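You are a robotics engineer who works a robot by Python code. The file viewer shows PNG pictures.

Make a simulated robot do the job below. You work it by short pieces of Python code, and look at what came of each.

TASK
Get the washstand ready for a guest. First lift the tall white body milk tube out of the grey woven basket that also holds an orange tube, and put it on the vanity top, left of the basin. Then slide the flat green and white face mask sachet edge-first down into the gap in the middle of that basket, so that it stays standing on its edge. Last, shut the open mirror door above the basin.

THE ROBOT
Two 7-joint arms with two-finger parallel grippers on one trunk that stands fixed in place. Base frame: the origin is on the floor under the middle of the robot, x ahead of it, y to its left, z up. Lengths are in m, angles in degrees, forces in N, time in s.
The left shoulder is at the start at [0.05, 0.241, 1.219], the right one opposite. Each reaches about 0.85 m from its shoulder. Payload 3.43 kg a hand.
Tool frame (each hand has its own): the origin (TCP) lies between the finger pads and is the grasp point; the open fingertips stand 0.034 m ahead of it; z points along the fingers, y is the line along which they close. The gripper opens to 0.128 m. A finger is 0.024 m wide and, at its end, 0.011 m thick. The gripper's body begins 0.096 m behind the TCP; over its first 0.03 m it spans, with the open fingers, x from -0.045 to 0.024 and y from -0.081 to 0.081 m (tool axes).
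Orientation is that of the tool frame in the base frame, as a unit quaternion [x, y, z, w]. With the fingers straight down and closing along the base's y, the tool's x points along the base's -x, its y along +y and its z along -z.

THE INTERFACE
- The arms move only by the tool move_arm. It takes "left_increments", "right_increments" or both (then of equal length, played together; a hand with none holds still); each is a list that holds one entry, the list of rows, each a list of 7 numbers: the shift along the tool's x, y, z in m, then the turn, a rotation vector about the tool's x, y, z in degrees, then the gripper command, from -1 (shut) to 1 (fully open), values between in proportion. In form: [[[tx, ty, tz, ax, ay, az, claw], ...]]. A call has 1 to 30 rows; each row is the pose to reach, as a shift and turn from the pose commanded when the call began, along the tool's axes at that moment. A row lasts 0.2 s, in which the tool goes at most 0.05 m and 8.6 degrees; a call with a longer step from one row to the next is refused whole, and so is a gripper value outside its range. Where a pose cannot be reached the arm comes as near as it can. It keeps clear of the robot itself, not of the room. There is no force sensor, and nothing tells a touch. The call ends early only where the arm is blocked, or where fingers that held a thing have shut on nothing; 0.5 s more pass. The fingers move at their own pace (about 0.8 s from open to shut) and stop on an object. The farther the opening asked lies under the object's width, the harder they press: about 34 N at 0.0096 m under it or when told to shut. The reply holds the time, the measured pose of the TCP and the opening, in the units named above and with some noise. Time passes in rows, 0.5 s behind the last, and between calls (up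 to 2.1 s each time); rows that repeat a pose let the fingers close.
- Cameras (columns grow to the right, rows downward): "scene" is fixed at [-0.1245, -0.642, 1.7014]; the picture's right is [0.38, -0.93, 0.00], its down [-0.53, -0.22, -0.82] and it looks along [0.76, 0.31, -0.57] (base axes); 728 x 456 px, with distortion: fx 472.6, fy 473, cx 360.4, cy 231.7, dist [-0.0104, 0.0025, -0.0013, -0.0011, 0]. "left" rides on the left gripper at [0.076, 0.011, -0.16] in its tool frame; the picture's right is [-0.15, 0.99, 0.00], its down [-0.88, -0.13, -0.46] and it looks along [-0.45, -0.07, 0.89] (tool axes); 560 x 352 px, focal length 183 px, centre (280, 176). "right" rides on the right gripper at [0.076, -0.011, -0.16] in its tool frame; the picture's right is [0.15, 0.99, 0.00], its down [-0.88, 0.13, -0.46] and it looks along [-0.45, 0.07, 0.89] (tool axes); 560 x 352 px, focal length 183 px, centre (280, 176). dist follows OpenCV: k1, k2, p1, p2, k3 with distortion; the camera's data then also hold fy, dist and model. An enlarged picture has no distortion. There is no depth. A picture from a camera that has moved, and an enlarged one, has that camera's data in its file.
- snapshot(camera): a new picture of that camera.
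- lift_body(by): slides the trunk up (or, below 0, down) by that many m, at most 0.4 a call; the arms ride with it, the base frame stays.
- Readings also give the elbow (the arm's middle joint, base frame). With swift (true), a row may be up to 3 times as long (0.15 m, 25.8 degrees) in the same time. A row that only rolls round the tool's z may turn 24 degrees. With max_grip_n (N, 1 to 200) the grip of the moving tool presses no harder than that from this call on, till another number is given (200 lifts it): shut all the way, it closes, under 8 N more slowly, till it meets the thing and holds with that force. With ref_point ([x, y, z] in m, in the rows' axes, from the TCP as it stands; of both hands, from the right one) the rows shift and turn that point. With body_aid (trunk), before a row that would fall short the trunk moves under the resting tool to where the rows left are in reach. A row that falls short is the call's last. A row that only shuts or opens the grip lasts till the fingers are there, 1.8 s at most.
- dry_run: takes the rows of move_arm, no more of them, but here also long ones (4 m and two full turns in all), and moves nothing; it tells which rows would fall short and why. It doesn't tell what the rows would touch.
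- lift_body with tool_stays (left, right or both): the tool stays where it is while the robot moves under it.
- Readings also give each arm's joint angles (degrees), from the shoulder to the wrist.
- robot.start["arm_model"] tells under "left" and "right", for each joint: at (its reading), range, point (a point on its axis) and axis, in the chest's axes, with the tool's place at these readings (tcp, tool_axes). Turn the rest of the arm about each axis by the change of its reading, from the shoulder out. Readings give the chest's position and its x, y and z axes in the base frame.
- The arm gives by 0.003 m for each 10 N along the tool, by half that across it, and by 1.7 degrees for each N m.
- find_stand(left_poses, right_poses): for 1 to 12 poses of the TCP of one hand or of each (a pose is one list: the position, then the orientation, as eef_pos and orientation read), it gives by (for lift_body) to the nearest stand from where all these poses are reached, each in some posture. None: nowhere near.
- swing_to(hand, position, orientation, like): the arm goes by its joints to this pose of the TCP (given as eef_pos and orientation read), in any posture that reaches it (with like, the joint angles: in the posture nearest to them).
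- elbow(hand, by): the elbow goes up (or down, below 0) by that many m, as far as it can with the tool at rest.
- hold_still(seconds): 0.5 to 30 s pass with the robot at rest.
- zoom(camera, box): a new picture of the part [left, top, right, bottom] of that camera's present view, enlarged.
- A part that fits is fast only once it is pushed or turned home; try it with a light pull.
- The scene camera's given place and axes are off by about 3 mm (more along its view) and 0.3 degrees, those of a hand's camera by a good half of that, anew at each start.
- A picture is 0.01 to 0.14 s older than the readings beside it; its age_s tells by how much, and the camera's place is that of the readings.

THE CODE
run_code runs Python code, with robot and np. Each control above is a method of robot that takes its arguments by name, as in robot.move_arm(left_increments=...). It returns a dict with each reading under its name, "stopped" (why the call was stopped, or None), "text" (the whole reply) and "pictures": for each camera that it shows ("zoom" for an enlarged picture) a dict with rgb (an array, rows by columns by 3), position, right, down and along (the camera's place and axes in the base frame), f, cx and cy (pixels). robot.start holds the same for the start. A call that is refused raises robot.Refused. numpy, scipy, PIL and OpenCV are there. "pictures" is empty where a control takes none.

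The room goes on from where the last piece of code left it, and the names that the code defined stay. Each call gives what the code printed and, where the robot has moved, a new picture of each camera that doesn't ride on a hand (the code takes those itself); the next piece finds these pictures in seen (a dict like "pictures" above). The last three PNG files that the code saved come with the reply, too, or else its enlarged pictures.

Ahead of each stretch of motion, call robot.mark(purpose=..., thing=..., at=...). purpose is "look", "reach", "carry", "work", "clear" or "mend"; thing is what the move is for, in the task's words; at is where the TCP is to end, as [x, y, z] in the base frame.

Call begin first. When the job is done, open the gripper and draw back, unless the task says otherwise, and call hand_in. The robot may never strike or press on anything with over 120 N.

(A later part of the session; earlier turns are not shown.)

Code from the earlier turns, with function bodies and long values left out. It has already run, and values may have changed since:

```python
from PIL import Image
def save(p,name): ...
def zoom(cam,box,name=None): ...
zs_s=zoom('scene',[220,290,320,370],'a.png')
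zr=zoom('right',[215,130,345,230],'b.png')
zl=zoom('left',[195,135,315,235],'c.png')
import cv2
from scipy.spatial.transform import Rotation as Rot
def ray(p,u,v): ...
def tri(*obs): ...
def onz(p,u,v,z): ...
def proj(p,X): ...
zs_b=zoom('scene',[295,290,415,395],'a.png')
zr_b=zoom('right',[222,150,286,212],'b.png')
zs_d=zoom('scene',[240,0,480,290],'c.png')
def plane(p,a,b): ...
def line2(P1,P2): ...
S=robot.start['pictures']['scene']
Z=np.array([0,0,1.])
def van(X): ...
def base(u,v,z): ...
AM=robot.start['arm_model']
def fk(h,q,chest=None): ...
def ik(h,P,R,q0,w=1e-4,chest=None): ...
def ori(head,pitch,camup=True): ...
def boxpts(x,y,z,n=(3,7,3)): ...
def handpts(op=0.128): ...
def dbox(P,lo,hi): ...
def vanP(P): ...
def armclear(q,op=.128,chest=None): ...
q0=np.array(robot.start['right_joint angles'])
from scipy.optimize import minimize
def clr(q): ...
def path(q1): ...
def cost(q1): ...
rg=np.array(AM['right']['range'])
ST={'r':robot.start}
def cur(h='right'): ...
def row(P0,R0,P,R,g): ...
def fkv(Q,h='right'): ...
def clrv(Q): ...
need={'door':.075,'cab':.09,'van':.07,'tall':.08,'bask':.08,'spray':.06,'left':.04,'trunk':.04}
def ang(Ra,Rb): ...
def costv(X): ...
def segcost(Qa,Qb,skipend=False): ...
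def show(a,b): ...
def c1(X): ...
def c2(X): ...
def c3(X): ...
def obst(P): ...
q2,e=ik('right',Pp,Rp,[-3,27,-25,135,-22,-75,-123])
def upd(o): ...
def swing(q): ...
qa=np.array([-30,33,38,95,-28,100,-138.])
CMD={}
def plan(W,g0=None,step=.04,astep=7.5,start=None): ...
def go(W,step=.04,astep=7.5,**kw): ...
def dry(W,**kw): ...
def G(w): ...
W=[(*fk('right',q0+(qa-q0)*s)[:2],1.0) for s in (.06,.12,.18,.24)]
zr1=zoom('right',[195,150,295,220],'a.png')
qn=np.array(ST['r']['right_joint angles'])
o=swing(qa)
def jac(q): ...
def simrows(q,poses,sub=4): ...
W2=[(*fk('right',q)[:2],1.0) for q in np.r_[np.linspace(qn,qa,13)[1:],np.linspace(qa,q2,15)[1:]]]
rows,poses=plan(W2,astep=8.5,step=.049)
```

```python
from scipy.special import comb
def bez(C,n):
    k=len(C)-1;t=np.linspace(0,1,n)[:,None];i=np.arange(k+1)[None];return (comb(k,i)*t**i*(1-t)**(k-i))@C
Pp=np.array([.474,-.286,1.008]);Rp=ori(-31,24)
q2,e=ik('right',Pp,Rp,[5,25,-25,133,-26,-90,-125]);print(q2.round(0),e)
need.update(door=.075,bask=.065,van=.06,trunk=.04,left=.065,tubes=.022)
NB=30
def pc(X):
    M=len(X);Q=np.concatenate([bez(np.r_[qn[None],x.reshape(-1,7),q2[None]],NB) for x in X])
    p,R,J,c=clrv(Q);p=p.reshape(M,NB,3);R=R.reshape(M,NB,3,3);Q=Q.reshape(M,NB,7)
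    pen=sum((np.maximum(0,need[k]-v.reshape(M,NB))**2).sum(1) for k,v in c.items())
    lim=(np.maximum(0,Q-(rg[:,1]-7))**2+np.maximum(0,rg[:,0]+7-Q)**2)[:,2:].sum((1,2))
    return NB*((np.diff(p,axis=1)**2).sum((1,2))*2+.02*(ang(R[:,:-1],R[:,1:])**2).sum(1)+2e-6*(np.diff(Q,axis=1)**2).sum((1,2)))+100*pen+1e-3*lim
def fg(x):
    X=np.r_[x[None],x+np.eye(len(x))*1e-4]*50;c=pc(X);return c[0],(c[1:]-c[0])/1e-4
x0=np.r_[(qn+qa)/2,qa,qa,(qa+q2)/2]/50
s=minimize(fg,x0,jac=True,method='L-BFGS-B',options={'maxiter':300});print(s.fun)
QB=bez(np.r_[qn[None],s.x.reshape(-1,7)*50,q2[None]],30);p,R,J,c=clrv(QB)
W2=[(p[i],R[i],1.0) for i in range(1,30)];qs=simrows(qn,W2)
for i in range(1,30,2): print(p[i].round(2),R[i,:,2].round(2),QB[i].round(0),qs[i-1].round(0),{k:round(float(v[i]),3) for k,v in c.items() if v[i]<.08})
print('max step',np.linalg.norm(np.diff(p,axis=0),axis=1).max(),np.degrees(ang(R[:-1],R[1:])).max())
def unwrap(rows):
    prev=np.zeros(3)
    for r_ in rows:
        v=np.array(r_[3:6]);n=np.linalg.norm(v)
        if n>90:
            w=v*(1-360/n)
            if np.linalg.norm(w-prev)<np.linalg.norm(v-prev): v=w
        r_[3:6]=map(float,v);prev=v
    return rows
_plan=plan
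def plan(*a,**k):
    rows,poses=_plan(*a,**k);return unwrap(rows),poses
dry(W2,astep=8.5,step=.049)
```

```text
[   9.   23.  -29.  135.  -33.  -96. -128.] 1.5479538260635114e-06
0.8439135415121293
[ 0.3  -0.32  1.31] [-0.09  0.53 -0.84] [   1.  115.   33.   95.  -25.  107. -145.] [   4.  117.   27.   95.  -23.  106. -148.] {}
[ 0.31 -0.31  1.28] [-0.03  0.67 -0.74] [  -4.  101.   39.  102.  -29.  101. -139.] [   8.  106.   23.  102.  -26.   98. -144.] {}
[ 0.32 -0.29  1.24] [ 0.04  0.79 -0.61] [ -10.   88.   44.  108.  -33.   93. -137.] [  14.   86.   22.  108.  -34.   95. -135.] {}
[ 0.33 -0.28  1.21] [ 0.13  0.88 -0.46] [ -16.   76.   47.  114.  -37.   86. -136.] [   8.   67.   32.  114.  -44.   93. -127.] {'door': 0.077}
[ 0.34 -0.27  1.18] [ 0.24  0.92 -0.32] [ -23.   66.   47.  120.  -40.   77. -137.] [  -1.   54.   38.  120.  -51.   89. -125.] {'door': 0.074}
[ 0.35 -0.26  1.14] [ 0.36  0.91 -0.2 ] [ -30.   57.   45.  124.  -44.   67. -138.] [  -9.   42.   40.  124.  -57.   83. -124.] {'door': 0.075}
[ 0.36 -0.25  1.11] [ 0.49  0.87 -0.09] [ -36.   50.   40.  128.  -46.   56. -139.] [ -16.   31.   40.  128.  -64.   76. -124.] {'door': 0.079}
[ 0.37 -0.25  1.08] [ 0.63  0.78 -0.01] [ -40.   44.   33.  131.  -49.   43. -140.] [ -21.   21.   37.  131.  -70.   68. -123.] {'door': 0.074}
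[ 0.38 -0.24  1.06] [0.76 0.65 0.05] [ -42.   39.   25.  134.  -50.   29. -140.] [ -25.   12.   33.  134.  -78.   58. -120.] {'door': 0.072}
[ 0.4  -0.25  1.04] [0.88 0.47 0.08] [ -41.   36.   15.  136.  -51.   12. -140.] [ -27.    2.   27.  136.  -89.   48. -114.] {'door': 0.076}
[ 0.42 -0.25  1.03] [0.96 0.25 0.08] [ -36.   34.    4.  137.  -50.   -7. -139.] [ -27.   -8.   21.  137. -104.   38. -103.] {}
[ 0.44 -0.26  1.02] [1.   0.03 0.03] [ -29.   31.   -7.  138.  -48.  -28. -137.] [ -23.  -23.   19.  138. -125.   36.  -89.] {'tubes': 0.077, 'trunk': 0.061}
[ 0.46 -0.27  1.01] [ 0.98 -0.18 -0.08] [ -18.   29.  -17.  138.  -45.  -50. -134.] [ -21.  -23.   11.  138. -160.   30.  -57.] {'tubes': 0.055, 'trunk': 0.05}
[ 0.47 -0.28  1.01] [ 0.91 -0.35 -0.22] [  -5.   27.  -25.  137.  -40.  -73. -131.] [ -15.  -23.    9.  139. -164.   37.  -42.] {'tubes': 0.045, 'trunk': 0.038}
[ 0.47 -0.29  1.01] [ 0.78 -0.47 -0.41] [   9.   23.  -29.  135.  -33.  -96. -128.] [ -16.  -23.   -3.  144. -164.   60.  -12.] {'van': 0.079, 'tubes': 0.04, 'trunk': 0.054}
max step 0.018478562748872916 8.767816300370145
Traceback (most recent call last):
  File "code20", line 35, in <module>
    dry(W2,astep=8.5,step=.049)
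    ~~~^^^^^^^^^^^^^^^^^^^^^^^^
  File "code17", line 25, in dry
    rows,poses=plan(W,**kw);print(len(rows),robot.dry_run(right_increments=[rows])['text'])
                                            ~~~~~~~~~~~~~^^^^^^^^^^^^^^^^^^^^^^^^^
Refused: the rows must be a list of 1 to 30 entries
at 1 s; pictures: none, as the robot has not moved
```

```python
def resample(Q,g=1.0,astep=8.2,step=.045):
    p,R,_=fkv(Q);d=np.maximum(np.linalg.norm(np.diff(p,axis=0),axis=1)/step,np.degrees(ang(R[:-1],R[1:]))/astep)
    c=np.r_[0,np.cumsum(d)];n=int(np.ceil(c[-1]));t=np.linspace(0,c[-1],n+1)[1:]
    Qs=np.stack([np.interp(t,c,Q[:,j]) for j in range(7)],1);p,R,_=fkv(Qs)
    return [(p[i],R[i],g) for i in range(n)]
QB=bez(np.r_[qn[None],s.x.reshape(-1,7)*50,q2[None]],291)
W2=resample(QB[:125]);dry(W2,astep=8.55,step=.049)
Wall=resample(QB);print(len(Wall))
o=go(W2,astep=8.55,step=.049)
r2=robot.snapshot(camera='right')['pictures']['right'];save(r2,'b.png')
```

```text
9 every row is in reach
25
t 3.6 stopped None | tcp [ 0.3538 -0.2563  1.1206] van [0.4314 0.0689 1.1206] z [ 0.444  0.888 -0.119] x [-0.853  0.459  0.248] open 0.1281 q [-13.4, 34.5, 39.2, 127.1, -62.1, 78.0, -124.0] elb [0.0059, -0.4285, 0.9744] chest 1.2197
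  rows 9 err mm [0.5 0.8 0.4] deg [0.19 0.01 0.24]
at 4 s; pictures: scene, b.png
```

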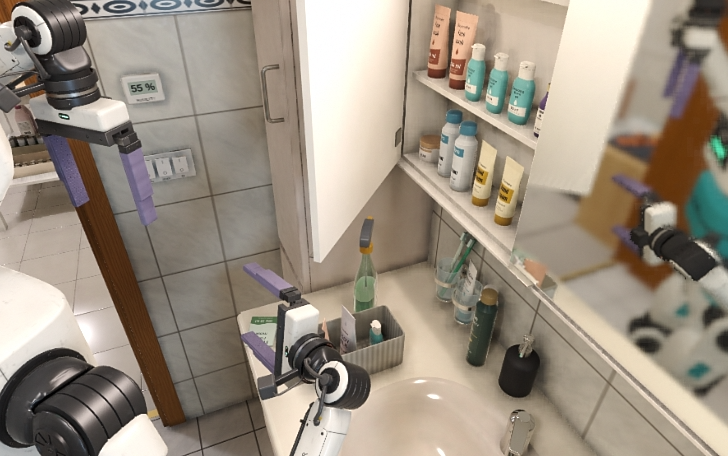

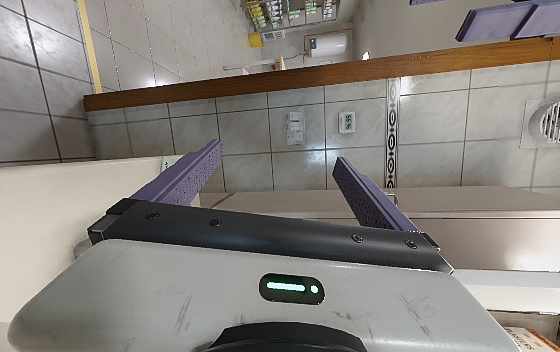

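```python
zr2=zoom('right',[400,190,560,352],'a.png')
qn=np.array(ST['r']['right_joint angles'])
def nullv(Q):
    m=AM['right'];N=len(Q);R=np.tile(np.eye(3),(N,1,1));t=np.zeros((N,3));cols=[]
    for i in range(7):
        p=np.array(m['point'][i]);a=np.array(m['axis'][i]);a=a/np.linalg.norm(a)
        w=R@a;cols.append(np.c_[np.cross(R@p+t,w),w])
        th=np.radians(Q[:,i]-m['at'][i])[:,None,None];K=np.array([[0,-a[2],a[1]],[a[2],0,-a[0]],[-a[1],a[0],0]])
        Ri=np.eye(3)+np.sin(th)*K+(1-np.cos(th))*(K@K)
        t=np.einsum('nij,nj->ni',R,p-Ri@p)+t;R=R@Ri
    return np.linalg.svd(np.stack(cols,2))[2][:,-1]
NB=20
need.update(door=.06,bask=.06)
def pc(X):
    M=len(X);Q=np.concatenate([bez(np.r_[qn[None],x.reshape(-1,7)],NB) for x in X])
    p,R,J,c=clrv(Q);p=p.reshape(M,NB,3);R=R.reshape(M,NB,3,3);Q=Q.reshape(M,NB,7)
    nv=nullv(((Q[:,1:]+Q[:,:-1])/2).reshape(-1,7)).reshape(M,NB-1,7);dq=np.diff(Q,axis=1)
    pen=sum((np.maximum(0,need[k]-v.reshape(M,NB))**2).sum(1) for k,v in c.items())
    lim=(np.maximum(0,Q-(rg[:,1]-7))**2+np.maximum(0,rg[:,0]+7-Q)**2)[:,2:].sum((1,2))
    j5=(np.maximum(0,-55-Q[:,:,4])**2*np.exp(-(Q[:,:,5]/30)**2)).sum(1)
    end=((p[:,-1]-Pp)**2).sum(1)*300+((R[:,-1]-Rp)**2).sum((1,2))*5
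    return NB*((np.diff(p,axis=1)**2).sum((1,2))*2+.02*(ang(R[:,:-1],R[:,1:])**2).sum(1)+2e-6*(dq**2).sum((1,2))+2e-4*((dq*nv).sum(2)**2).sum(1))+100*pen+1e-3*lim+end+1e-3*j5
x0=np.linspace(qn,q2,5)[1:].ravel()/50
s=minimize(fg,x0,jac=True,method='L-BFGS-B',options={'maxiter':300});print(s.fun)
QB=bez(np.r_[qn[None],s.x.reshape(-1,7)*50],200);W2=resample(QB);qs=simrows(qn,W2);p,R,J,c=clrv(qs)
for i in range(len(W2)): print(p[i].round(3),R[i,:,2].round(2),qs[i].round(0),{k:round(float(v[i]),3) for k,v in c.items() if v[i]<.08})
dry(W2,astep=8.55,step=.049)
```

```text
0.47228784101338384
[ 0.353 -0.251  1.114] [ 0.4   0.92 -0.02] [ -13.   31.   37.  124.  -58.   79. -126.] {'door': 0.072}
[ 0.353 -0.247  1.109] [0.38 0.92 0.08] [ -13.   28.   34.  121.  -55.   79. -126.] {'door': 0.07}
[ 0.356 -0.245  1.104] [0.39 0.91 0.18] [ -14.   24.   33.  119.  -53.   78. -125.] {'door': 0.07}
[ 0.361 -0.242  1.1  ] [0.42 0.87 0.25] [ -15.   22.   31.  119.  -52.   75. -123.] {'door': 0.063}
[ 0.368 -0.241  1.096] [0.46 0.84 0.3 ] [ -16.   19.   30.  118.  -51.   72. -119.] {'door': 0.056}
[ 0.376 -0.241  1.091] [0.52 0.79 0.33] [ -18.   17.   28.  119.  -52.   68. -115.] {'door': 0.055}
[ 0.384 -0.241  1.086] [0.58 0.74 0.35] [ -20.   15.   27.  120.  -52.   63. -111.] {'door': 0.057}
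[ 0.392 -0.243  1.081] [0.64 0.69 0.35] [ -21.   14.   26.  121.  -53.   58. -106.] {'door': 0.063}
[ 0.4   -0.245  1.076] [0.7  0.63 0.35] [ -23.   13.   25.  123.  -54.   52. -100.] {'door': 0.073}
[ 0.407 -0.249  1.072] [0.76 0.56 0.33] [-25.  12.  23. 125. -56.  46. -95.] {'trunk': 0.079}
[ 0.414 -0.253  1.068] [0.82 0.49 0.31] [-27.  12.  21. 127. -58.  39. -89.] {'trunk': 0.076}
[ 0.42  -0.257  1.065] [0.87 0.41 0.29] [-29.  12.  19. 129. -61.  31. -82.] {'tubes': 0.074, 'trunk': 0.076}
[ 0.426 -0.262  1.063] [0.91 0.32 0.26] [-30.  13.  16. 132. -64.  22. -75.] {'tubes': 0.065}
[ 0.432 -0.267  1.061] [0.95 0.22 0.23] [-32.  17.  11. 134. -68.   8. -68.] {'tubes': 0.058}
[ 0.44  -0.271  1.056] [0.98 0.1  0.18] [-31.  27.   1. 136. -66. -13. -67.] {'tubes': 0.046}
[ 0.45  -0.275  1.044] [ 0.99 -0.02  0.12] [-27.  32.  -7. 137. -58. -29. -76.] {'tubes': 0.033, 'trunk': 0.067}
[ 0.46  -0.279  1.031] [ 0.99 -0.11  0.04] [-22.  32. -13. 136. -52. -40. -87.] {'tubes': 0.027, 'trunk': 0.061}
[ 0.468 -0.284  1.021] [ 0.98 -0.2  -0.03] [-17.  31. -17. 136. -47. -50. -96.] {'tubes': 0.028, 'trunk': 0.059}
[ 0.474 -0.288  1.013] [ 0.95 -0.28 -0.11] [ -11.   30.  -20.  135.  -44.  -59. -106.] {'tubes': 0.033, 'trunk': 0.051}
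[ 0.478 -0.292  1.008] [ 0.91 -0.35 -0.2 ] [  -6.   27.  -22.  135.  -40.  -69. -115.] {'tubes': 0.038, 'trunk': 0.046}
[ 0.479 -0.292  1.007] [ 0.86 -0.41 -0.29] [  -0.   23.  -24.  135.  -37.  -80. -124.] {'tubes': 0.044, 'trunk': 0.044}
[ 0.474 -0.288  1.008] [ 0.8  -0.45 -0.4 ] [   5.   19.  -25.  135.  -34.  -91. -132.] {'tubes': 0.04, 'trunk': 0.046}
22 every row is in reach
at 4 s; pictures: scene, a.png
```

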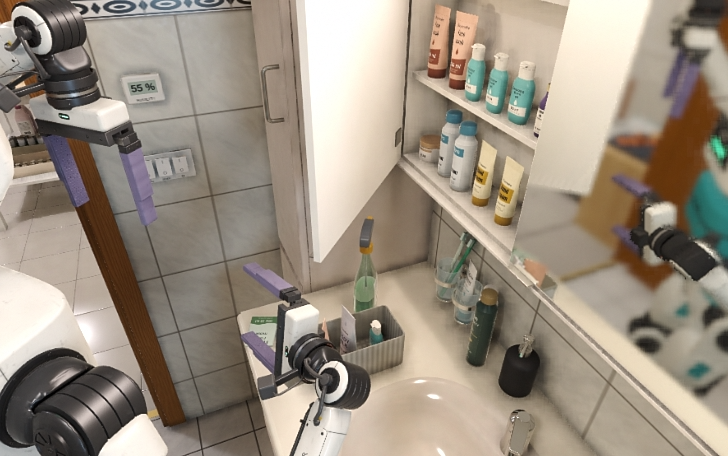

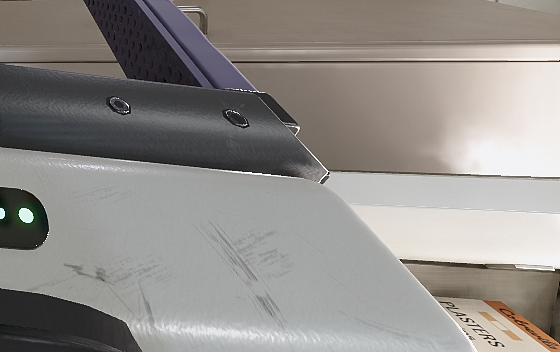

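```python
def xy2(a,b):
    (o1,d1),(o2,d2)=ray(*a),ray(*b);t=np.linalg.solve(np.c_[d1[:2],-d2[:2]],(o2-o1)[:2]);return o1+d1*t[0]
print('outer',xy2((zs_d,291,405),(zr2,345,172)),'inner',xy2((zs_d,301,410),(zr2,360,205)))
need.update(door=.06,bask=.06,tubes=.04)
_pc=pc
def pc(X):
    Q=np.stack([bez(np.r_[qn[None],x.reshape(-1,7)],NB) for x in X])
    return _pc(X)+NB*2e-5*(np.diff(Q[:,:,6],axis=1)**2).sum(1)
s=minimize(fg,x0,jac=True,method='L-BFGS-B',options={'maxiter':300});print(s.fun)
QB=bez(np.r_[qn[None],s.x.reshape(-1,7)*50],200);W2=resample(QB);qs=simrows(qn,W2);p,R,J,c=clrv(qs)
for i in range(len(W2)): print(p[i].round(3),R[i,:,2].round(2),qs[i].round(0),{k:round(float(v[i]),3) for k,v in c.items() if v[i]<.08})
dry(W2,astep=8.55,step=.049)
```

```text
outer [ 0.4514 -0.3191  1.1857] inner [ 0.4483 -0.3331  1.1851]
0.6403796268889844
[ 0.352 -0.251  1.116] [ 0.41  0.91 -0.02] [ -14.   31.   37.  124.  -58.   79. -125.] {'door': 0.073}
[ 0.351 -0.248  1.113] [0.39 0.92 0.08] [ -14.   28.   35.  122.  -55.   79. -125.] {'door': 0.072}
[ 0.353 -0.245  1.11 ] [0.39 0.9  0.18] [ -14.   24.   33.  120.  -53.   78. -124.] {'door': 0.072}
[ 0.358 -0.243  1.105] [0.41 0.87 0.27] [ -15.   20.   32.  119.  -51.   76. -123.] {'door': 0.066}
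[ 0.366 -0.24   1.1  ] [0.46 0.82 0.35] [ -16.   17.   30.  118.  -51.   73. -122.] {'door': 0.058}
[ 0.376 -0.238  1.093] [0.52 0.76 0.4 ] [ -17.   13.   28.  118.  -51.   69. -120.] {'door': 0.054}
[ 0.387 -0.236  1.086] [0.59 0.69 0.43] [ -19.   10.   26.  119.  -52.   64. -117.] {'door': 0.054, 'trunk': 0.067}
[ 0.398 -0.235  1.078] [0.66 0.61 0.44] [ -20.    7.   24.  120.  -53.   58. -114.] {'door': 0.063, 'trunk': 0.05}
[ 0.409 -0.235  1.07 ] [0.73 0.53 0.43] [ -22.    4.   22.  121.  -55.   51. -111.] {'door': 0.075, 'trunk': 0.035}
[ 0.42  -0.238  1.063] [0.8  0.44 0.4 ] [ -23.    2.   20.  123.  -58.   44. -107.] {'trunk': 0.022}
[ 0.428 -0.244  1.057] [0.87 0.34 0.37] [ -25.   -0.   18.  126.  -62.   36. -102.] {'tubes': 0.078, 'trunk': 0.012}
[ 0.435 -0.253  1.055] [0.92 0.23 0.32] [-27.  -1.  15. 129. -66.  26. -97.] {'tubes': 0.071, 'trunk': 0.008}
[ 0.439 -0.264  1.055] [0.95 0.12 0.27] [-29.   2.  10. 132. -73.  13. -89.] {'tubes': 0.072, 'trunk': 0.021}
[ 0.443 -0.275  1.057] [0.98 0.   0.21] [-29.  22.  -2. 135. -70. -16. -83.] {'tubes': 0.069, 'trunk': 0.069}
[ 0.454 -0.281  1.048] [ 0.99 -0.08  0.1 ] [-25.  30.  -8. 137. -54. -33. -96.] {'tubes': 0.058, 'trunk': 0.063}
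[ 0.466 -0.285  1.032] [ 0.99 -0.14 -0.01] [ -19.   33.  -13.  137.  -45.  -44. -106.] {'tubes': 0.045, 'trunk': 0.066}
[ 0.476 -0.291  1.019] [ 0.97 -0.21 -0.11] [ -13.   33.  -17.  137.  -38.  -55. -115.] {'tubes': 0.038, 'trunk': 0.066}
[ 0.482 -0.296  1.01 ] [ 0.93 -0.3  -0.2 ] [  -7.   30.  -19.  136.  -34.  -66. -123.] {'tubes': 0.039, 'trunk': 0.059}
[ 0.481 -0.296  1.007] [ 0.88 -0.38 -0.3 ] [  -1.   25.  -21.  136.  -33.  -77. -129.] {'tubes': 0.041, 'trunk': 0.051}
[ 0.474 -0.289  1.008] [ 0.81 -0.44 -0.39] [   4.   19.  -23.  136.  -34.  -89. -133.] {'tubes': 0.039, 'trunk': 0.044}
20 every row is in reach
at 4 s; pictures: scene
```

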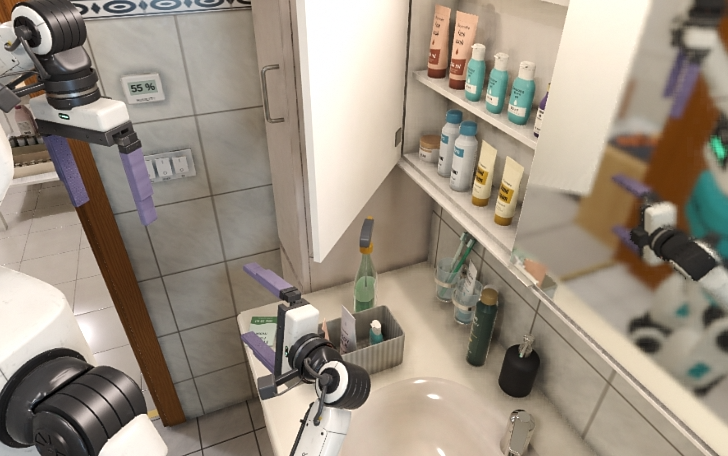

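```python
o=go(W2,astep=8.55,step=.049)
r3=robot.snapshot(camera='right')['pictures']['right'];save(r3,'b.png')
```

```text
t 8.0 stopped None | tcp [ 0.4774 -0.2889  1.007 ] van [0.5419 0.1333 1.007 ] z [ 0.807 -0.437 -0.398] x [ 0.341 -0.206  0.917] open 0.1281 q [4.7, 19.3, -23.5, 135.2, -33.1, -89.2, -132.6] elb [0.0943, -0.3355, 0.9256] chest 1.2198
  rows 20 err mm [ 3.3  0.4 -0.5] deg [-0.01  0.22  0.29]
at 8 s; pictures: scene, b.png
```

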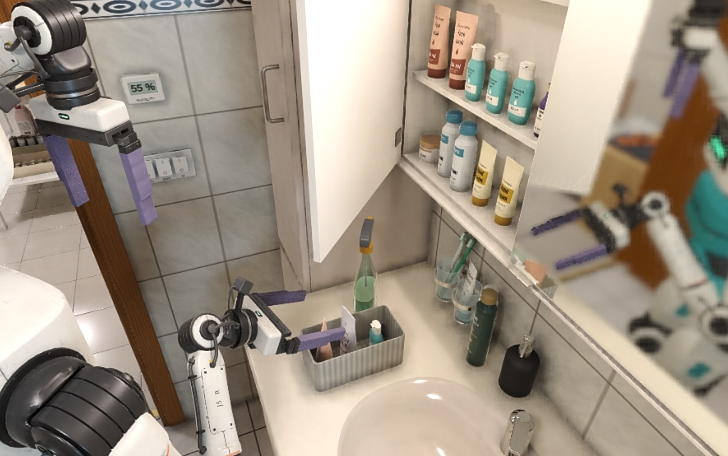

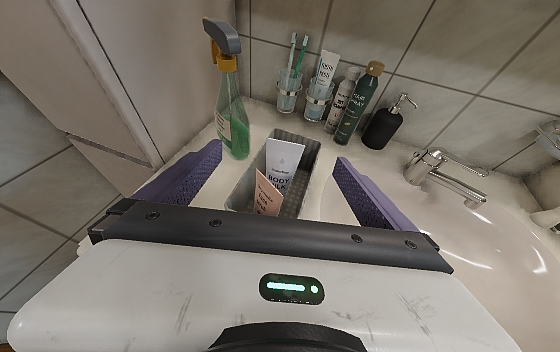

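```python
zr3=zoom('right',[205,120,355,225],'a.png')
zs3=zoom('scene',[270,275,410,395],'b.png')
zr3s=zoom('right',[170,5,330,170],'c.png')
print({k:v for k,v in zr3.items() if k!='rgb'})
o=robot.snapshot(camera='right');print(o['text'])
```

```text
{'position': array([ 0.3799, -0.2243,  1.1392]), 'right': array([-0.4259, -0.8969,  0.1188]), 'down': array([-0.7314,  0.264 , -0.6288]), 'along': array([ 0.5326, -0.3547, -0.7685]), 'f': 614.4, 'cx': 280.0, 'cy': 187.7, 'age_s': 0.014}
taken
at 8 s; pictures: a.png, b.png, c.png
```

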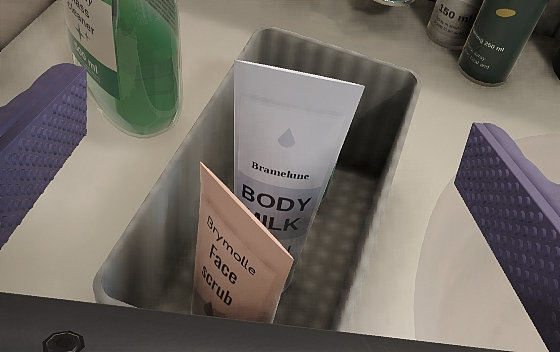

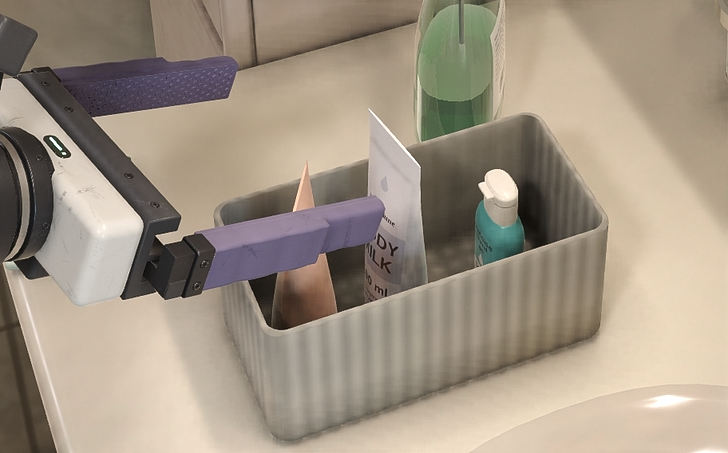

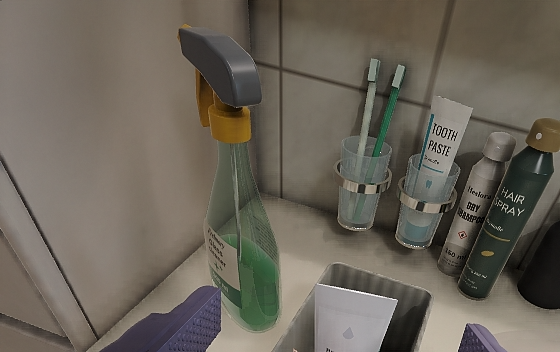

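```python
for n,obs in [('milkL',((zs3,369,109),(zr3,235,62),(zr_b,297,267))),('milkR',((zs3,420,166),(zr3,364,86),(zr_b,230,217))),('orL',((zs3,307,159),(zr3,201,162),(zr_b,344,215),(zr1,170,263))),('orR',((zs_b,214,197),(zr3,294,259),(zr_b,331,146),(zr1,146,182))),
  ('nozzle',((S,370,218),(zr3s,185,28))),('sprayback',((zs_d,370,380),(zr3s,250,90))),('neck',((zs_d,373,391),(zr3s,230,125)))]:
    X,e=tri(*obs);print(n,X,van(X),e,'2view',van(tri(*obs[:2])[0]))
P,R=cur()
print('cam in tool',R.T@(zr3['position']-P))
for sx in (1,-1):
  for sy in (1,-1):
    X=P+R@np.array([.012*sx,.064*sy,.034]);print(sx,sy,proj(zr3,X),proj(zs3,X))
for n,px in [('BL',(259,29)),('BR',(420,77)),('FL',(92,290))]: print(n,van(onz(zr3,*px,.905)))
```

```text
milkL [ 0.5676 -0.3157  0.9705] [0.6246 0.1782 0.9705] [0.003  0.002  0.0027] 2view [0.625  0.1802 0.9698]
milkR [ 0.5353 -0.3617  0.9714] [0.6343 0.1228 0.9714] [0.003  0.0019 0.0031] 2view [0.6345 0.1248 0.9712]
orL [ 0.5368 -0.2899  0.9482] [0.5845 0.1746 0.9482] [0.0033 0.0023 0.0023 0.002 ] 2view [0.5839 0.1768 0.9485]
orR [ 0.4811 -0.3047  0.9503] [0.5556 0.1248 0.9503] [0.0037 0.0031 0.0022 0.0039] 2view [0.5545 0.1261 0.9512]
nozzle [ 0.8012 -0.2924  1.0529] [0.7733 0.3597 1.0529] [0.0006 0.0006] 2view [0.7733 0.3597 1.0529]
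sprayback [ 0.7081 -0.3147  1.0409] [0.7233 0.2781 1.0409] [0.0036 0.0036] 2view [0.7233 0.2781 1.0409]
neck [ 0.736  -0.3071  1.0038] [0.7376 0.3033 1.0038] [0.001 0.001] 2view [0.7376 0.3033 1.0038]
cam in tool [ 0.0748 -0.0117 -0.1595]
1 1 [476.7953 119.6146] [379.0061 201.3625]
1 -1 [90.6194 63.6191] [243.8115  70.8297]
-1 1 [456.8354 183.0152] [365.2077 238.232 ]
-1 -1 [ 89.9383 132.5181] [232.1233 105.828 ]
BL [0.7335 0.2034 0.905 ]
BR [0.7367 0.0997 0.905 ]
FL [0.5324 0.2019 0.905 ]
at 8 s; pictures: none, as the robot has not moved
```

```python
a=onz(zr3,235+3.5,62-1,.971);b=onz(zr3,364+3.5,86-1,.971);print(van(a),van(b),van((a+b)/2))
TC=(a+b)/2;TC[2]=.952
Rg=ori(-35.5,29);Pg=TC-Rg[:,2]*.015
robot.mark(purpose='reach',thing='body milk tube',at=[float(x) for x in Pg])
W=[(Pg-Rg[:,2]*.035+Z*.008,Rg,G(.09),.025),(Pg,Rg,G(.08),.02)]
o=go(W)
zr4=zoom('right',[205,120,355,225],'a.png');zs4=zoom('scene',[270,275,410,395],'b.png')
```

```text
[0.6223 0.1769 0.971 ] [0.6334 0.1225 0.971 ] [0.6278 0.1497 0.971 ]
t 9.5 stopped None | tcp [ 0.5395 -0.3296  0.9616] van [0.6145 0.1484 0.9616] z [ 0.713 -0.508 -0.484] x [ 0.395 -0.28   0.875] open 0.0802 q [12.8, 17.5, -18.2, 116.8, -27.7, -85.7, -130.2] elb [0.1364, -0.3291, 0.9323] chest 1.2198
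  rows 5 err mm [0.4 0.9 2.3] deg [-0.07 -0.02  0.07]
at 9 s; pictures: scene, a.png, b.png
```

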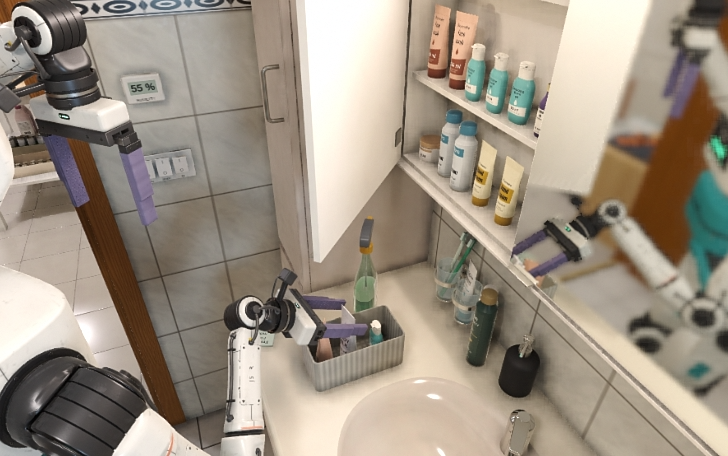

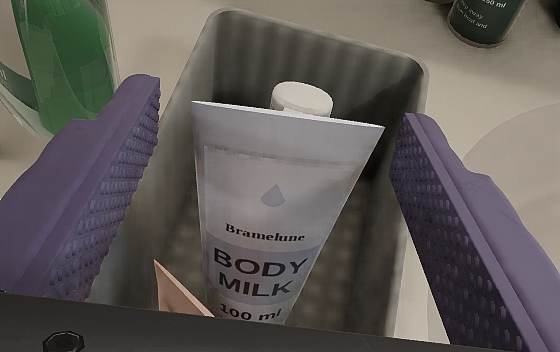

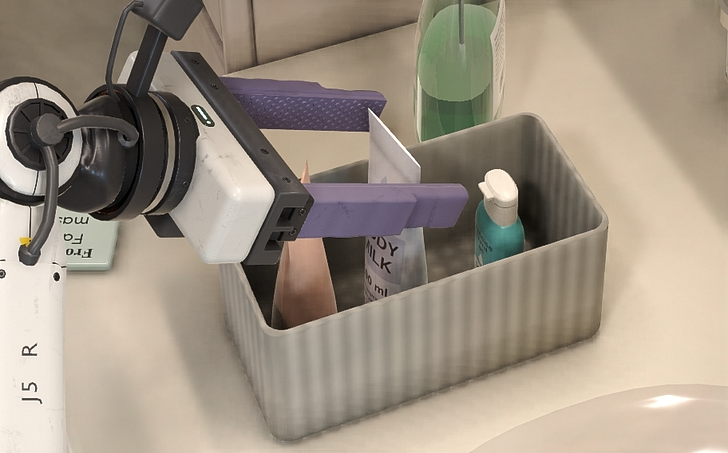

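```python
P,R=cur()
for obs in (((zs4,369,109),(zr4,191,101),(zr3,235,62)),((zs4,420,166),(zr4,385,127),(zr3,364,86))):
    X,e=tri(*obs);print(van(X),R.T@(X-P),e)
o=go([(Pg,Rg,-1)],max_grip_n=12)
zr5=zoom('right',[205,120,355,225],'a.png');zs5=zoom('scene',[270,275,410,395],'b.png')
```

```text
[0.6238 0.1779 0.9715] [ 0.0155 -0.0275  0.0075] [0.0027 0.002  0.0023]
[0.6331 0.123  0.9727] [0.0165 0.0282 0.0069] [0.0025 0.0018 0.0021]
t 11.8 stopped None | tcp [ 0.5394 -0.3296  0.9618] van [0.6145 0.1484 0.9618] z [ 0.712 -0.509 -0.483] x [ 0.393 -0.281  0.875] open 0.0574 q [12.8, 17.5, -18.2, 116.8, -27.7, -85.7, -130.2] elb [0.135, -0.3261, 0.9297] chest 1.2198
  rows 1 err mm [0.3 0.9 2.5] deg [-0.04 -0.09 -0.05]
at 12 s; pictures: scene, a.png, b.png
```

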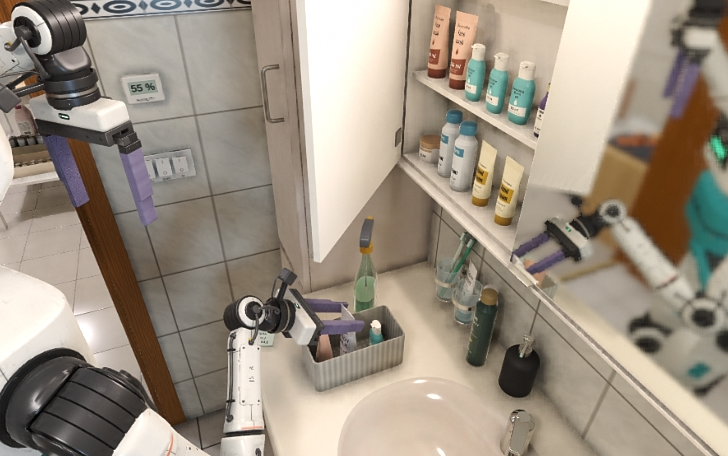

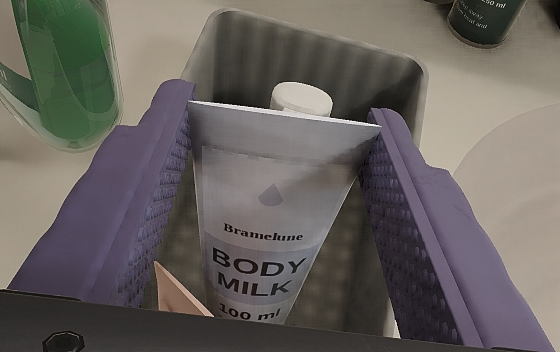

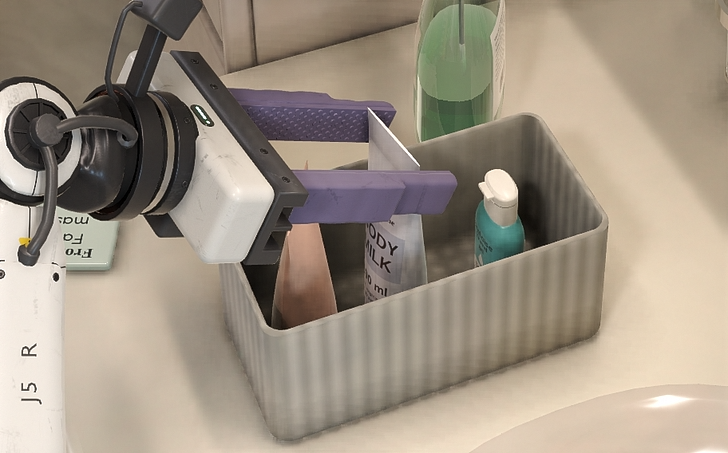

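```python
Pgm=cur()[0].copy()
TP=base(.615,.285,.952);Pd=TP-Rg[:,2]*.015
robot.mark(purpose='carry',thing='body milk tube',at=[float(x) for x in Pd-Z*.003])
o=go([(Pg+Z*.012,Rg,-1,.012),(Pg+Z*.098,Rg,-1,.03),(Pg+Z*.11,Rg,-1,.02)])
zr6=zoom('right',[160,100,400,250],'a.png');zs6=zoom('scene',[250,215,420,395],'b.png')
```

```text
t 13.2 stopped None | tcp [ 0.5394 -0.3308  1.0703] van [0.6153 0.1475 1.0703] z [ 0.713 -0.506 -0.486] x [ 0.396 -0.282  0.874] open 0.0574 q [27.1, 16.0, -16.0, 123.5, -22.9, -102.2, -142.5] elb [0.2014, -0.3206, 0.9621] chest 1.2197
  rows 5 err mm [ 0.3 -0.3  1. ] deg [0.05 0.05 0.11]
at 13 s; pictures: scene, a.png, b.png
```

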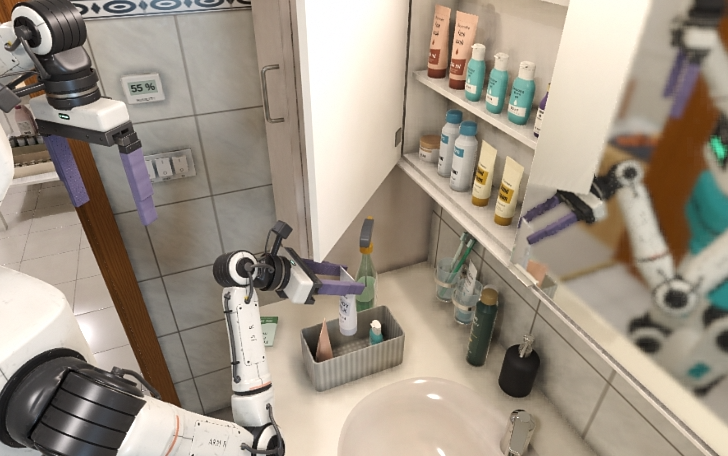

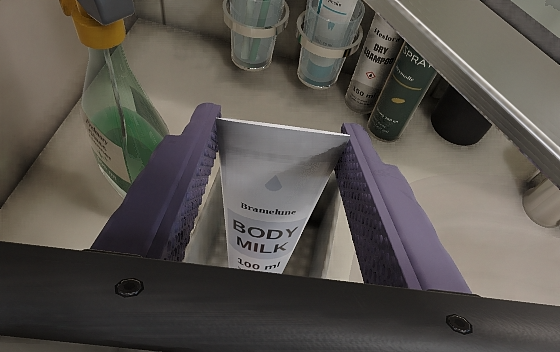

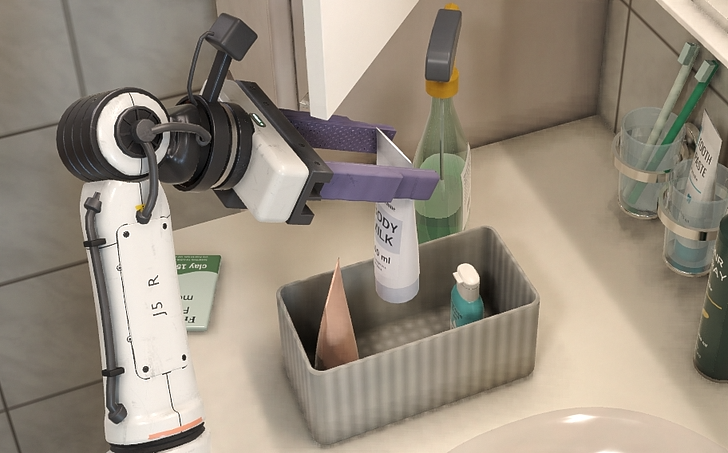

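```python
dz=cur()[0][2]-Pgm[2]
for zb in (.812,.816,.82): print(zb,proj(zs6,np.r_[TC[:2],zb+dz]))
for n,a,b,c,d in [('A',(262,150),(411,206),(411,148),(410,203)),('B',(411,150),(361,217),(364,174),(340,236)),('C',(221,313),(400,143),(366,84),(378,110)),('D',(381,313),(348,153),(320,112),(308,144))]:
    print(n,*tri((zs_s,*a),(zr,*b),(zl,*c),(zr1,*d)))
TP=base(.615,.29,.952);Pd=TP-Rg[:,2]*.015
W=[(Pg+Z*.112+(Pd-Pg)*.15,Rg,-1,.03),(Pg+Z*.112+(Pd-Pg)*.68,Rg,-1,.03),(Pg+Z*.098+(Pd-Pg)*.88,Rg,-1,.035),(Pd+Z*.072,Rg,-1,.035),(Pd+Z*.016,Rg,-1,.03),(Pd+Z*.004,Rg,-1,.015)]
dry(W);o=go(W)
zr7=zoom('right',[160,100,400,250],'a.png');zs7=zoom('scene',[270,255,380,345],'b.png')
```

```text
0.812 [396.1387 287.8351]
0.816 [396.07   284.6605]
0.82 [396.001  281.4719]
A [ 0.5862 -0.0496  0.8128] [0.004  0.002  0.0042 0.0033]
B [ 0.6149 -0.1113  0.8086] [0.0046 0.0015 0.0034 0.0037]
C [ 0.4944 -0.0896  0.8168] [0.0036 0.0012 0.0029 0.0051]
D [ 0.5226 -0.1491  0.8115] [0.0036 0.0017 0.0026 0.0031]
9 every row is in reach
t 15.5 stopped None | tcp [ 0.6305 -0.2207  0.9635] van [0.6019 0.2898 0.9635] z [ 0.713 -0.506 -0.486] x [ 0.396 -0.282  0.874] open 0.0574 q [31.4, 3.2, -29.7, 90.6, -35.4, -86.0, -122.8] elb [0.2302, -0.2493, 0.9633] chest 1.2197
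  rows 9 err mm [1.2 1.5 0.2] deg [0.05 0.05 0.11]
at 15 s; pictures: scene, a.png, b.png
```

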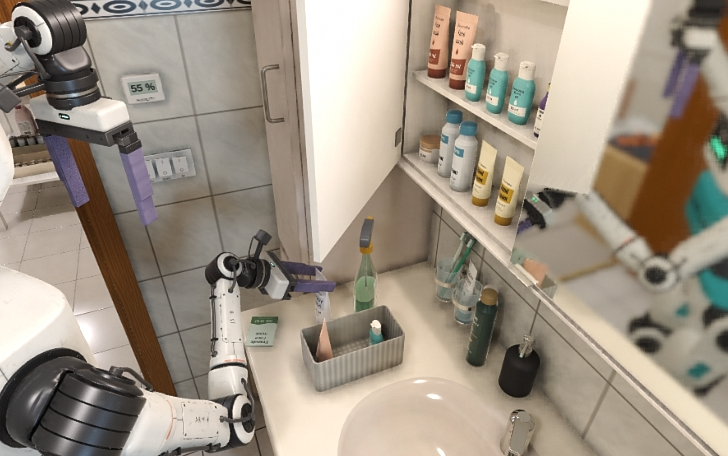

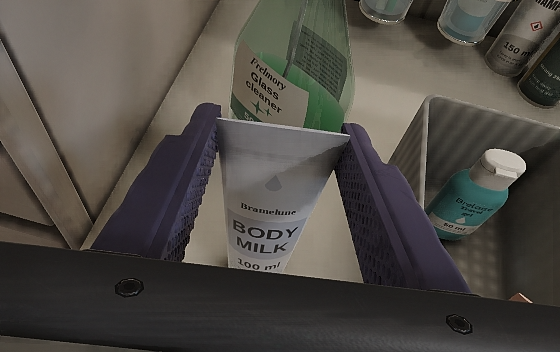

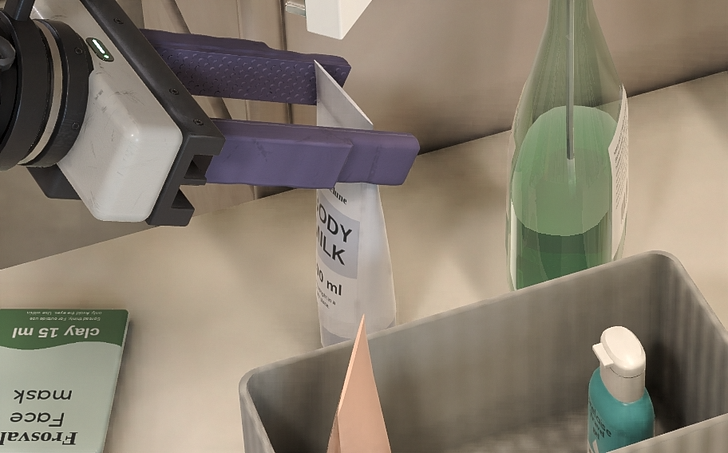

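```python
A_=zoom('right',[235,135,325,190])
o=go([(Pd-Z*.003,Rg,-1,.004)])
B_=zoom('right',[235,135,325,190])
Image.fromarray(np.r_[A_['rgb'],B_['rgb']]).save('a.png');zs8=zoom('scene',[270,255,380,345],'b.png')
def shift(A,B,box):
    g=lambda p:cv2.cvtColor(p['rgb'],cv2.COLOR_RGB2GRAY).astype(np.float32)[box[1]:box[3],box[0]:box[2]]
    M=np.eye(2,3,dtype=np.float32)
    return cv2.findTransformECC(g(A),g(B),M,cv2.MOTION_TRANSLATION,(3,100,1e-5),None,5)[1][:,2]
print(shift(A_,B_,(190,170,350,330)),shift(A_,B_,(190,80,370,140)))
```

```text
t 16.2 stopped None | tcp [ 0.632  -0.2216  0.9576] van [0.6036 0.2902 0.9576] z [ 0.713 -0.506 -0.486] x [ 0.396 -0.282  0.874] open 0.0574 q [31.0, 3.4, -29.9, 90.1, -35.5, -85.2, -122.0] elb [0.2233, -0.2501, 0.9602] chest 1.2197
  rows 2 err mm [2.7 0.6 1.3] deg [0.05 0.05 0.11]
[0.7268 0.2705] [-0.0258  0.0264]
at 16 s; pictures: scene, a.png, b.png
```

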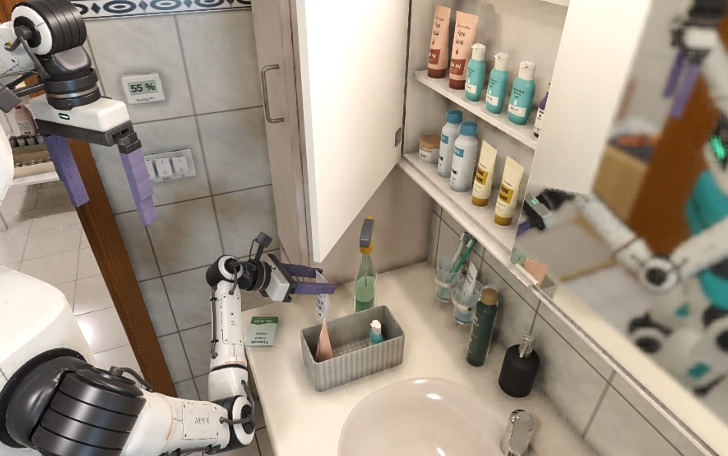

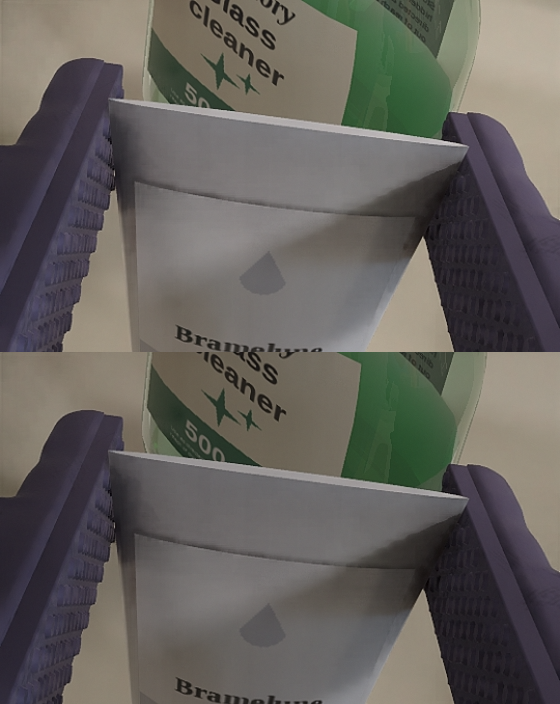

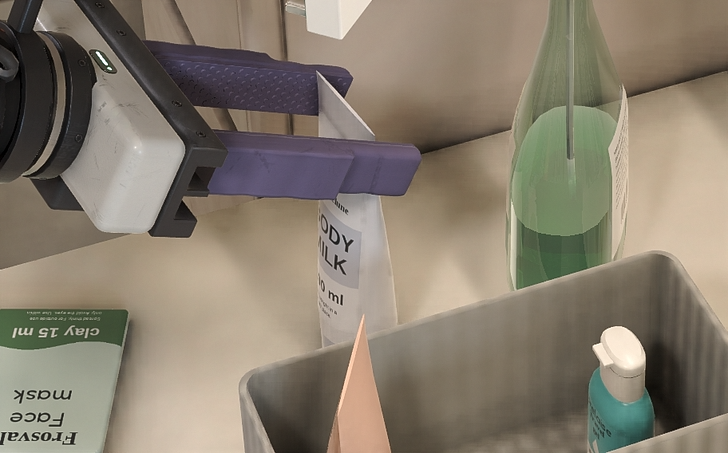

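```python
robot.mark(purpose='clear',thing='body milk tube',at=[float(x) for x in Pd-Rg[:,2]*.06])
o=go([(Pd-Z*.003,Rg,G(.088))])
C_=zoom('right',[235,135,325,190],'a.png');zs8=zoom('scene',[240,255,380,365],'b.png')
print(shift(B_,C_,(190,170,350,330)),shift(B_,C_,(190,80,370,140)))
```

```text
t 16.9 stopped None | tcp [ 0.632  -0.2217  0.9577] van [0.6037 0.2901 0.9577] z [ 0.714 -0.505 -0.485] x [ 0.394 -0.282  0.875] open 0.0883 q [31.0, 3.4, -29.9, 90.1, -35.5, -85.2, -122.0] elb [0.2233, -0.2501, 0.9602] chest 1.2197
  rows 1 err mm [2.7 0.5 1.4] deg [ 0.11 -0.08  0.18]
[85.8217 11.3595] [-0.3138  0.176 ]
at 17 s; pictures: scene, a.png, b.png
```

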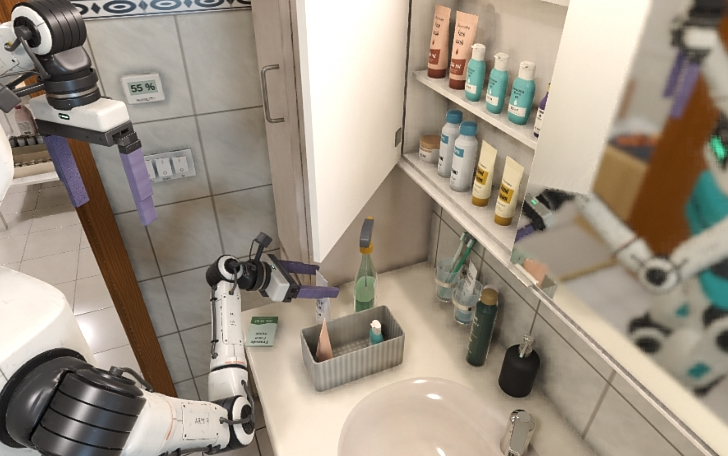

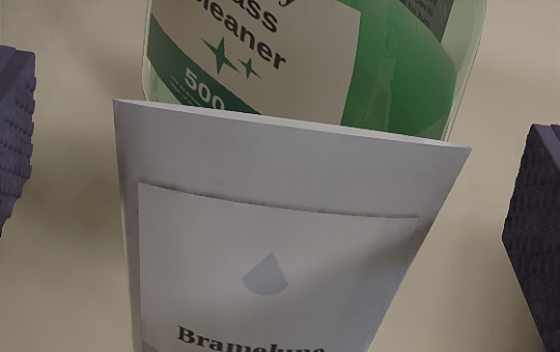

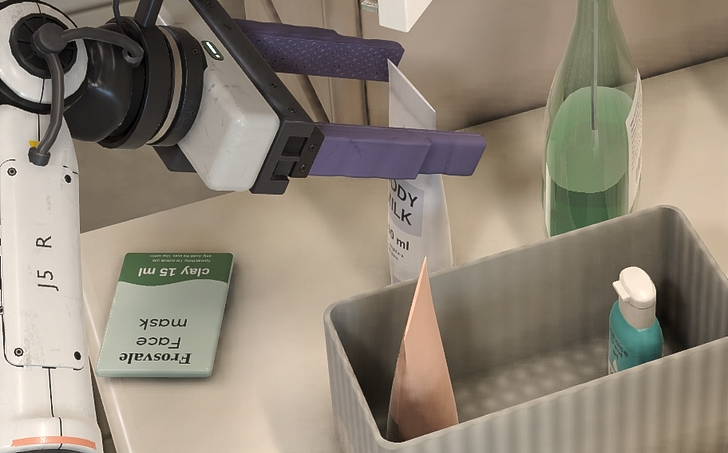

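```python
hd=23.0;dS=np.array([np.cos(np.radians(hd)),np.sin(np.radians(hd)),0])
Rs=ori(hd,45);TIP=np.array([-.011,0,.034])
GP=np.array([.5085,-.119,.808])+dS*.012
Ppre=GP-Rs@TIP+Z*.04-dS*.015
robot.mark(purpose='clear',thing='body milk tube',at=[float(x) for x in Pd-Rg[:,2]*.06])
back=np.array([Rg[0,2],Rg[1,2],0]);back/=np.linalg.norm(back)
W=[(Pd-back*.05,Rg,G(.088),.025),(Ppre+Z*.04+np.array([.03,-.02,0]),ori(5,40),G(.088)),(Ppre,Rs,G(.088),.025)]
rows,poses=plan(W);qs=simrows(ST['r']['right_joint angles'],poses);p,R,J,c=clrv(qs)
for i in range(len(qs)): print(p[i].round(3),qs[i].round(0),J[i,3].round(2),{k:round(float(v[i]),3) for k,v in c.items() if v[i]<.06})
dry(W)
```

```text
[ 0.616 -0.213  0.957] [  29.    3.  -31.   93.  -37.  -87. -122.] [ 0.22 -0.25  0.96] {'tall': 0.041, 'bask': 0.031, 'spray': 0.046, 'tubes': 0.019, 'trunk': 0.051}
[ 0.602 -0.203  0.958] [  28.    2.  -32.   96.  -38.  -89. -122.] [ 0.21 -0.24  0.95] {'tall': 0.044, 'bask': 0.032, 'tubes': 0.019, 'trunk': 0.044}
[ 0.589 -0.193  0.959] [  26.    2.  -34.   98.  -40.  -91. -122.] [ 0.2  -0.24  0.95] {'tall': 0.051, 'bask': 0.033, 'tubes': 0.02, 'trunk': 0.036}
[ 0.577 -0.185  0.953] [  23.    5.  -34.  104.  -34.  -89. -127.] [ 0.19 -0.25  0.94] {'bask': 0.026, 'tubes': 0.018, 'trunk': 0.038}
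[ 0.566 -0.178  0.946] [  21.    7.  -33.  109.  -29.  -87. -131.] [ 0.18 -0.27  0.94] {'bask': 0.02, 'tubes': 0.018, 'trunk': 0.045}
[ 0.555 -0.17   0.94 ] [  18.   10.  -33.  113.  -22.  -85. -135.] [ 0.16 -0.29  0.93] {'bask': 0.016, 'tubes': 0.02, 'trunk': 0.052}
[ 0.543 -0.162  0.933] [  16.   14.  -32.  116.  -16.  -83. -139.] [ 0.15 -0.3   0.93] {'bask': 0.017, 'tubes': 0.023, 'trunk': 0.053}
[ 0.532 -0.154  0.926] [  15.   17.  -32.  119.   -8.  -81. -143.] [ 0.14 -0.32  0.93] {'bask': 0.022, 'tubes': 0.029, 'trunk': 0.059}
[ 0.521 -0.147  0.92 ] [  14.   20.  -31.  121.   -1.  -78. -147.] [ 0.14 -0.34  0.94] {'bask': 0.016, 'tubes': 0.035}
[ 0.511 -0.14   0.906] [  13.   23.  -31.  121.    5.  -75. -151.] [ 0.13 -0.35  0.94] {'bask': 0.013, 'tubes': 0.034}
[ 0.501 -0.133  0.893] [  12.   26.  -31.  121.   11.  -72. -155.] [ 0.13 -0.37  0.95] {'van': 0.053, 'bask': 0.021, 'tubes': 0.032}
[ 0.491 -0.127  0.88 ] [  12.   29.  -32.  120.   18.  -69. -159.] [ 0.12 -0.38  0.95] {'van': 0.039, 'bask': 0.03, 'tubes': 0.034}
12 every row is in reach
at 17 s; pictures: scene
```

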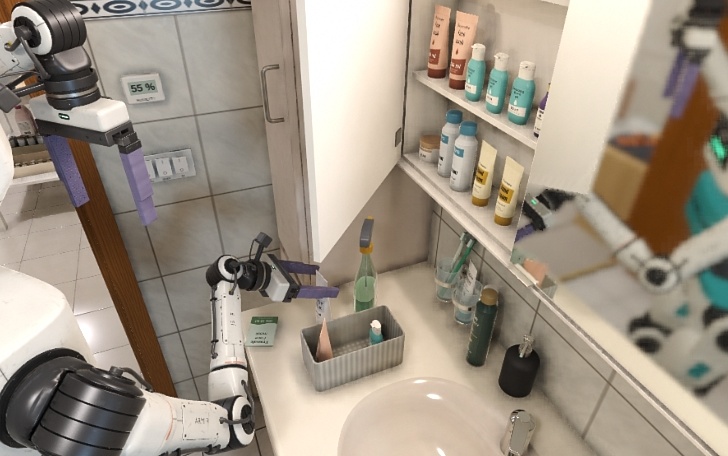

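```python
robot.mark(purpose='reach',thing='face mask sachet',at=[float(x) for x in GP-Rs@TIP])
W=[(Pd-back*.055,Rg,G(.088),.028),(Ppre+Z*.045+np.array([.025,-.012,0]),ori(5,40),G(.088)),(Ppre,Rs,G(.088),.025)]
o=go(W)
zr9=zoom('right',[215,70,345,200],'a.png');zs9=zoom('scene',[215,285,325,375],'b.png');r9=robot.snapshot(camera='right')['pictures']['right'];save(r9,'c.png')
```

```text
t 19.8 stopped None | tcp [ 0.4916 -0.1259  0.8796] van [0.4366 0.2586 0.8796] z [ 0.651  0.278 -0.707] x [0.651 0.275 0.707] open 0.0883 q [16.0, 33.4, -37.5, 120.0, 18.9, -67.4, -153.4] elb [0.1355, -0.4044, 0.9699] chest 1.2197
  rows 11 err mm [ 0.8  0.6 -0.2] deg [0.08 0.   0.02]
at 20 s; pictures: scene, a.png, b.png, c.png
```

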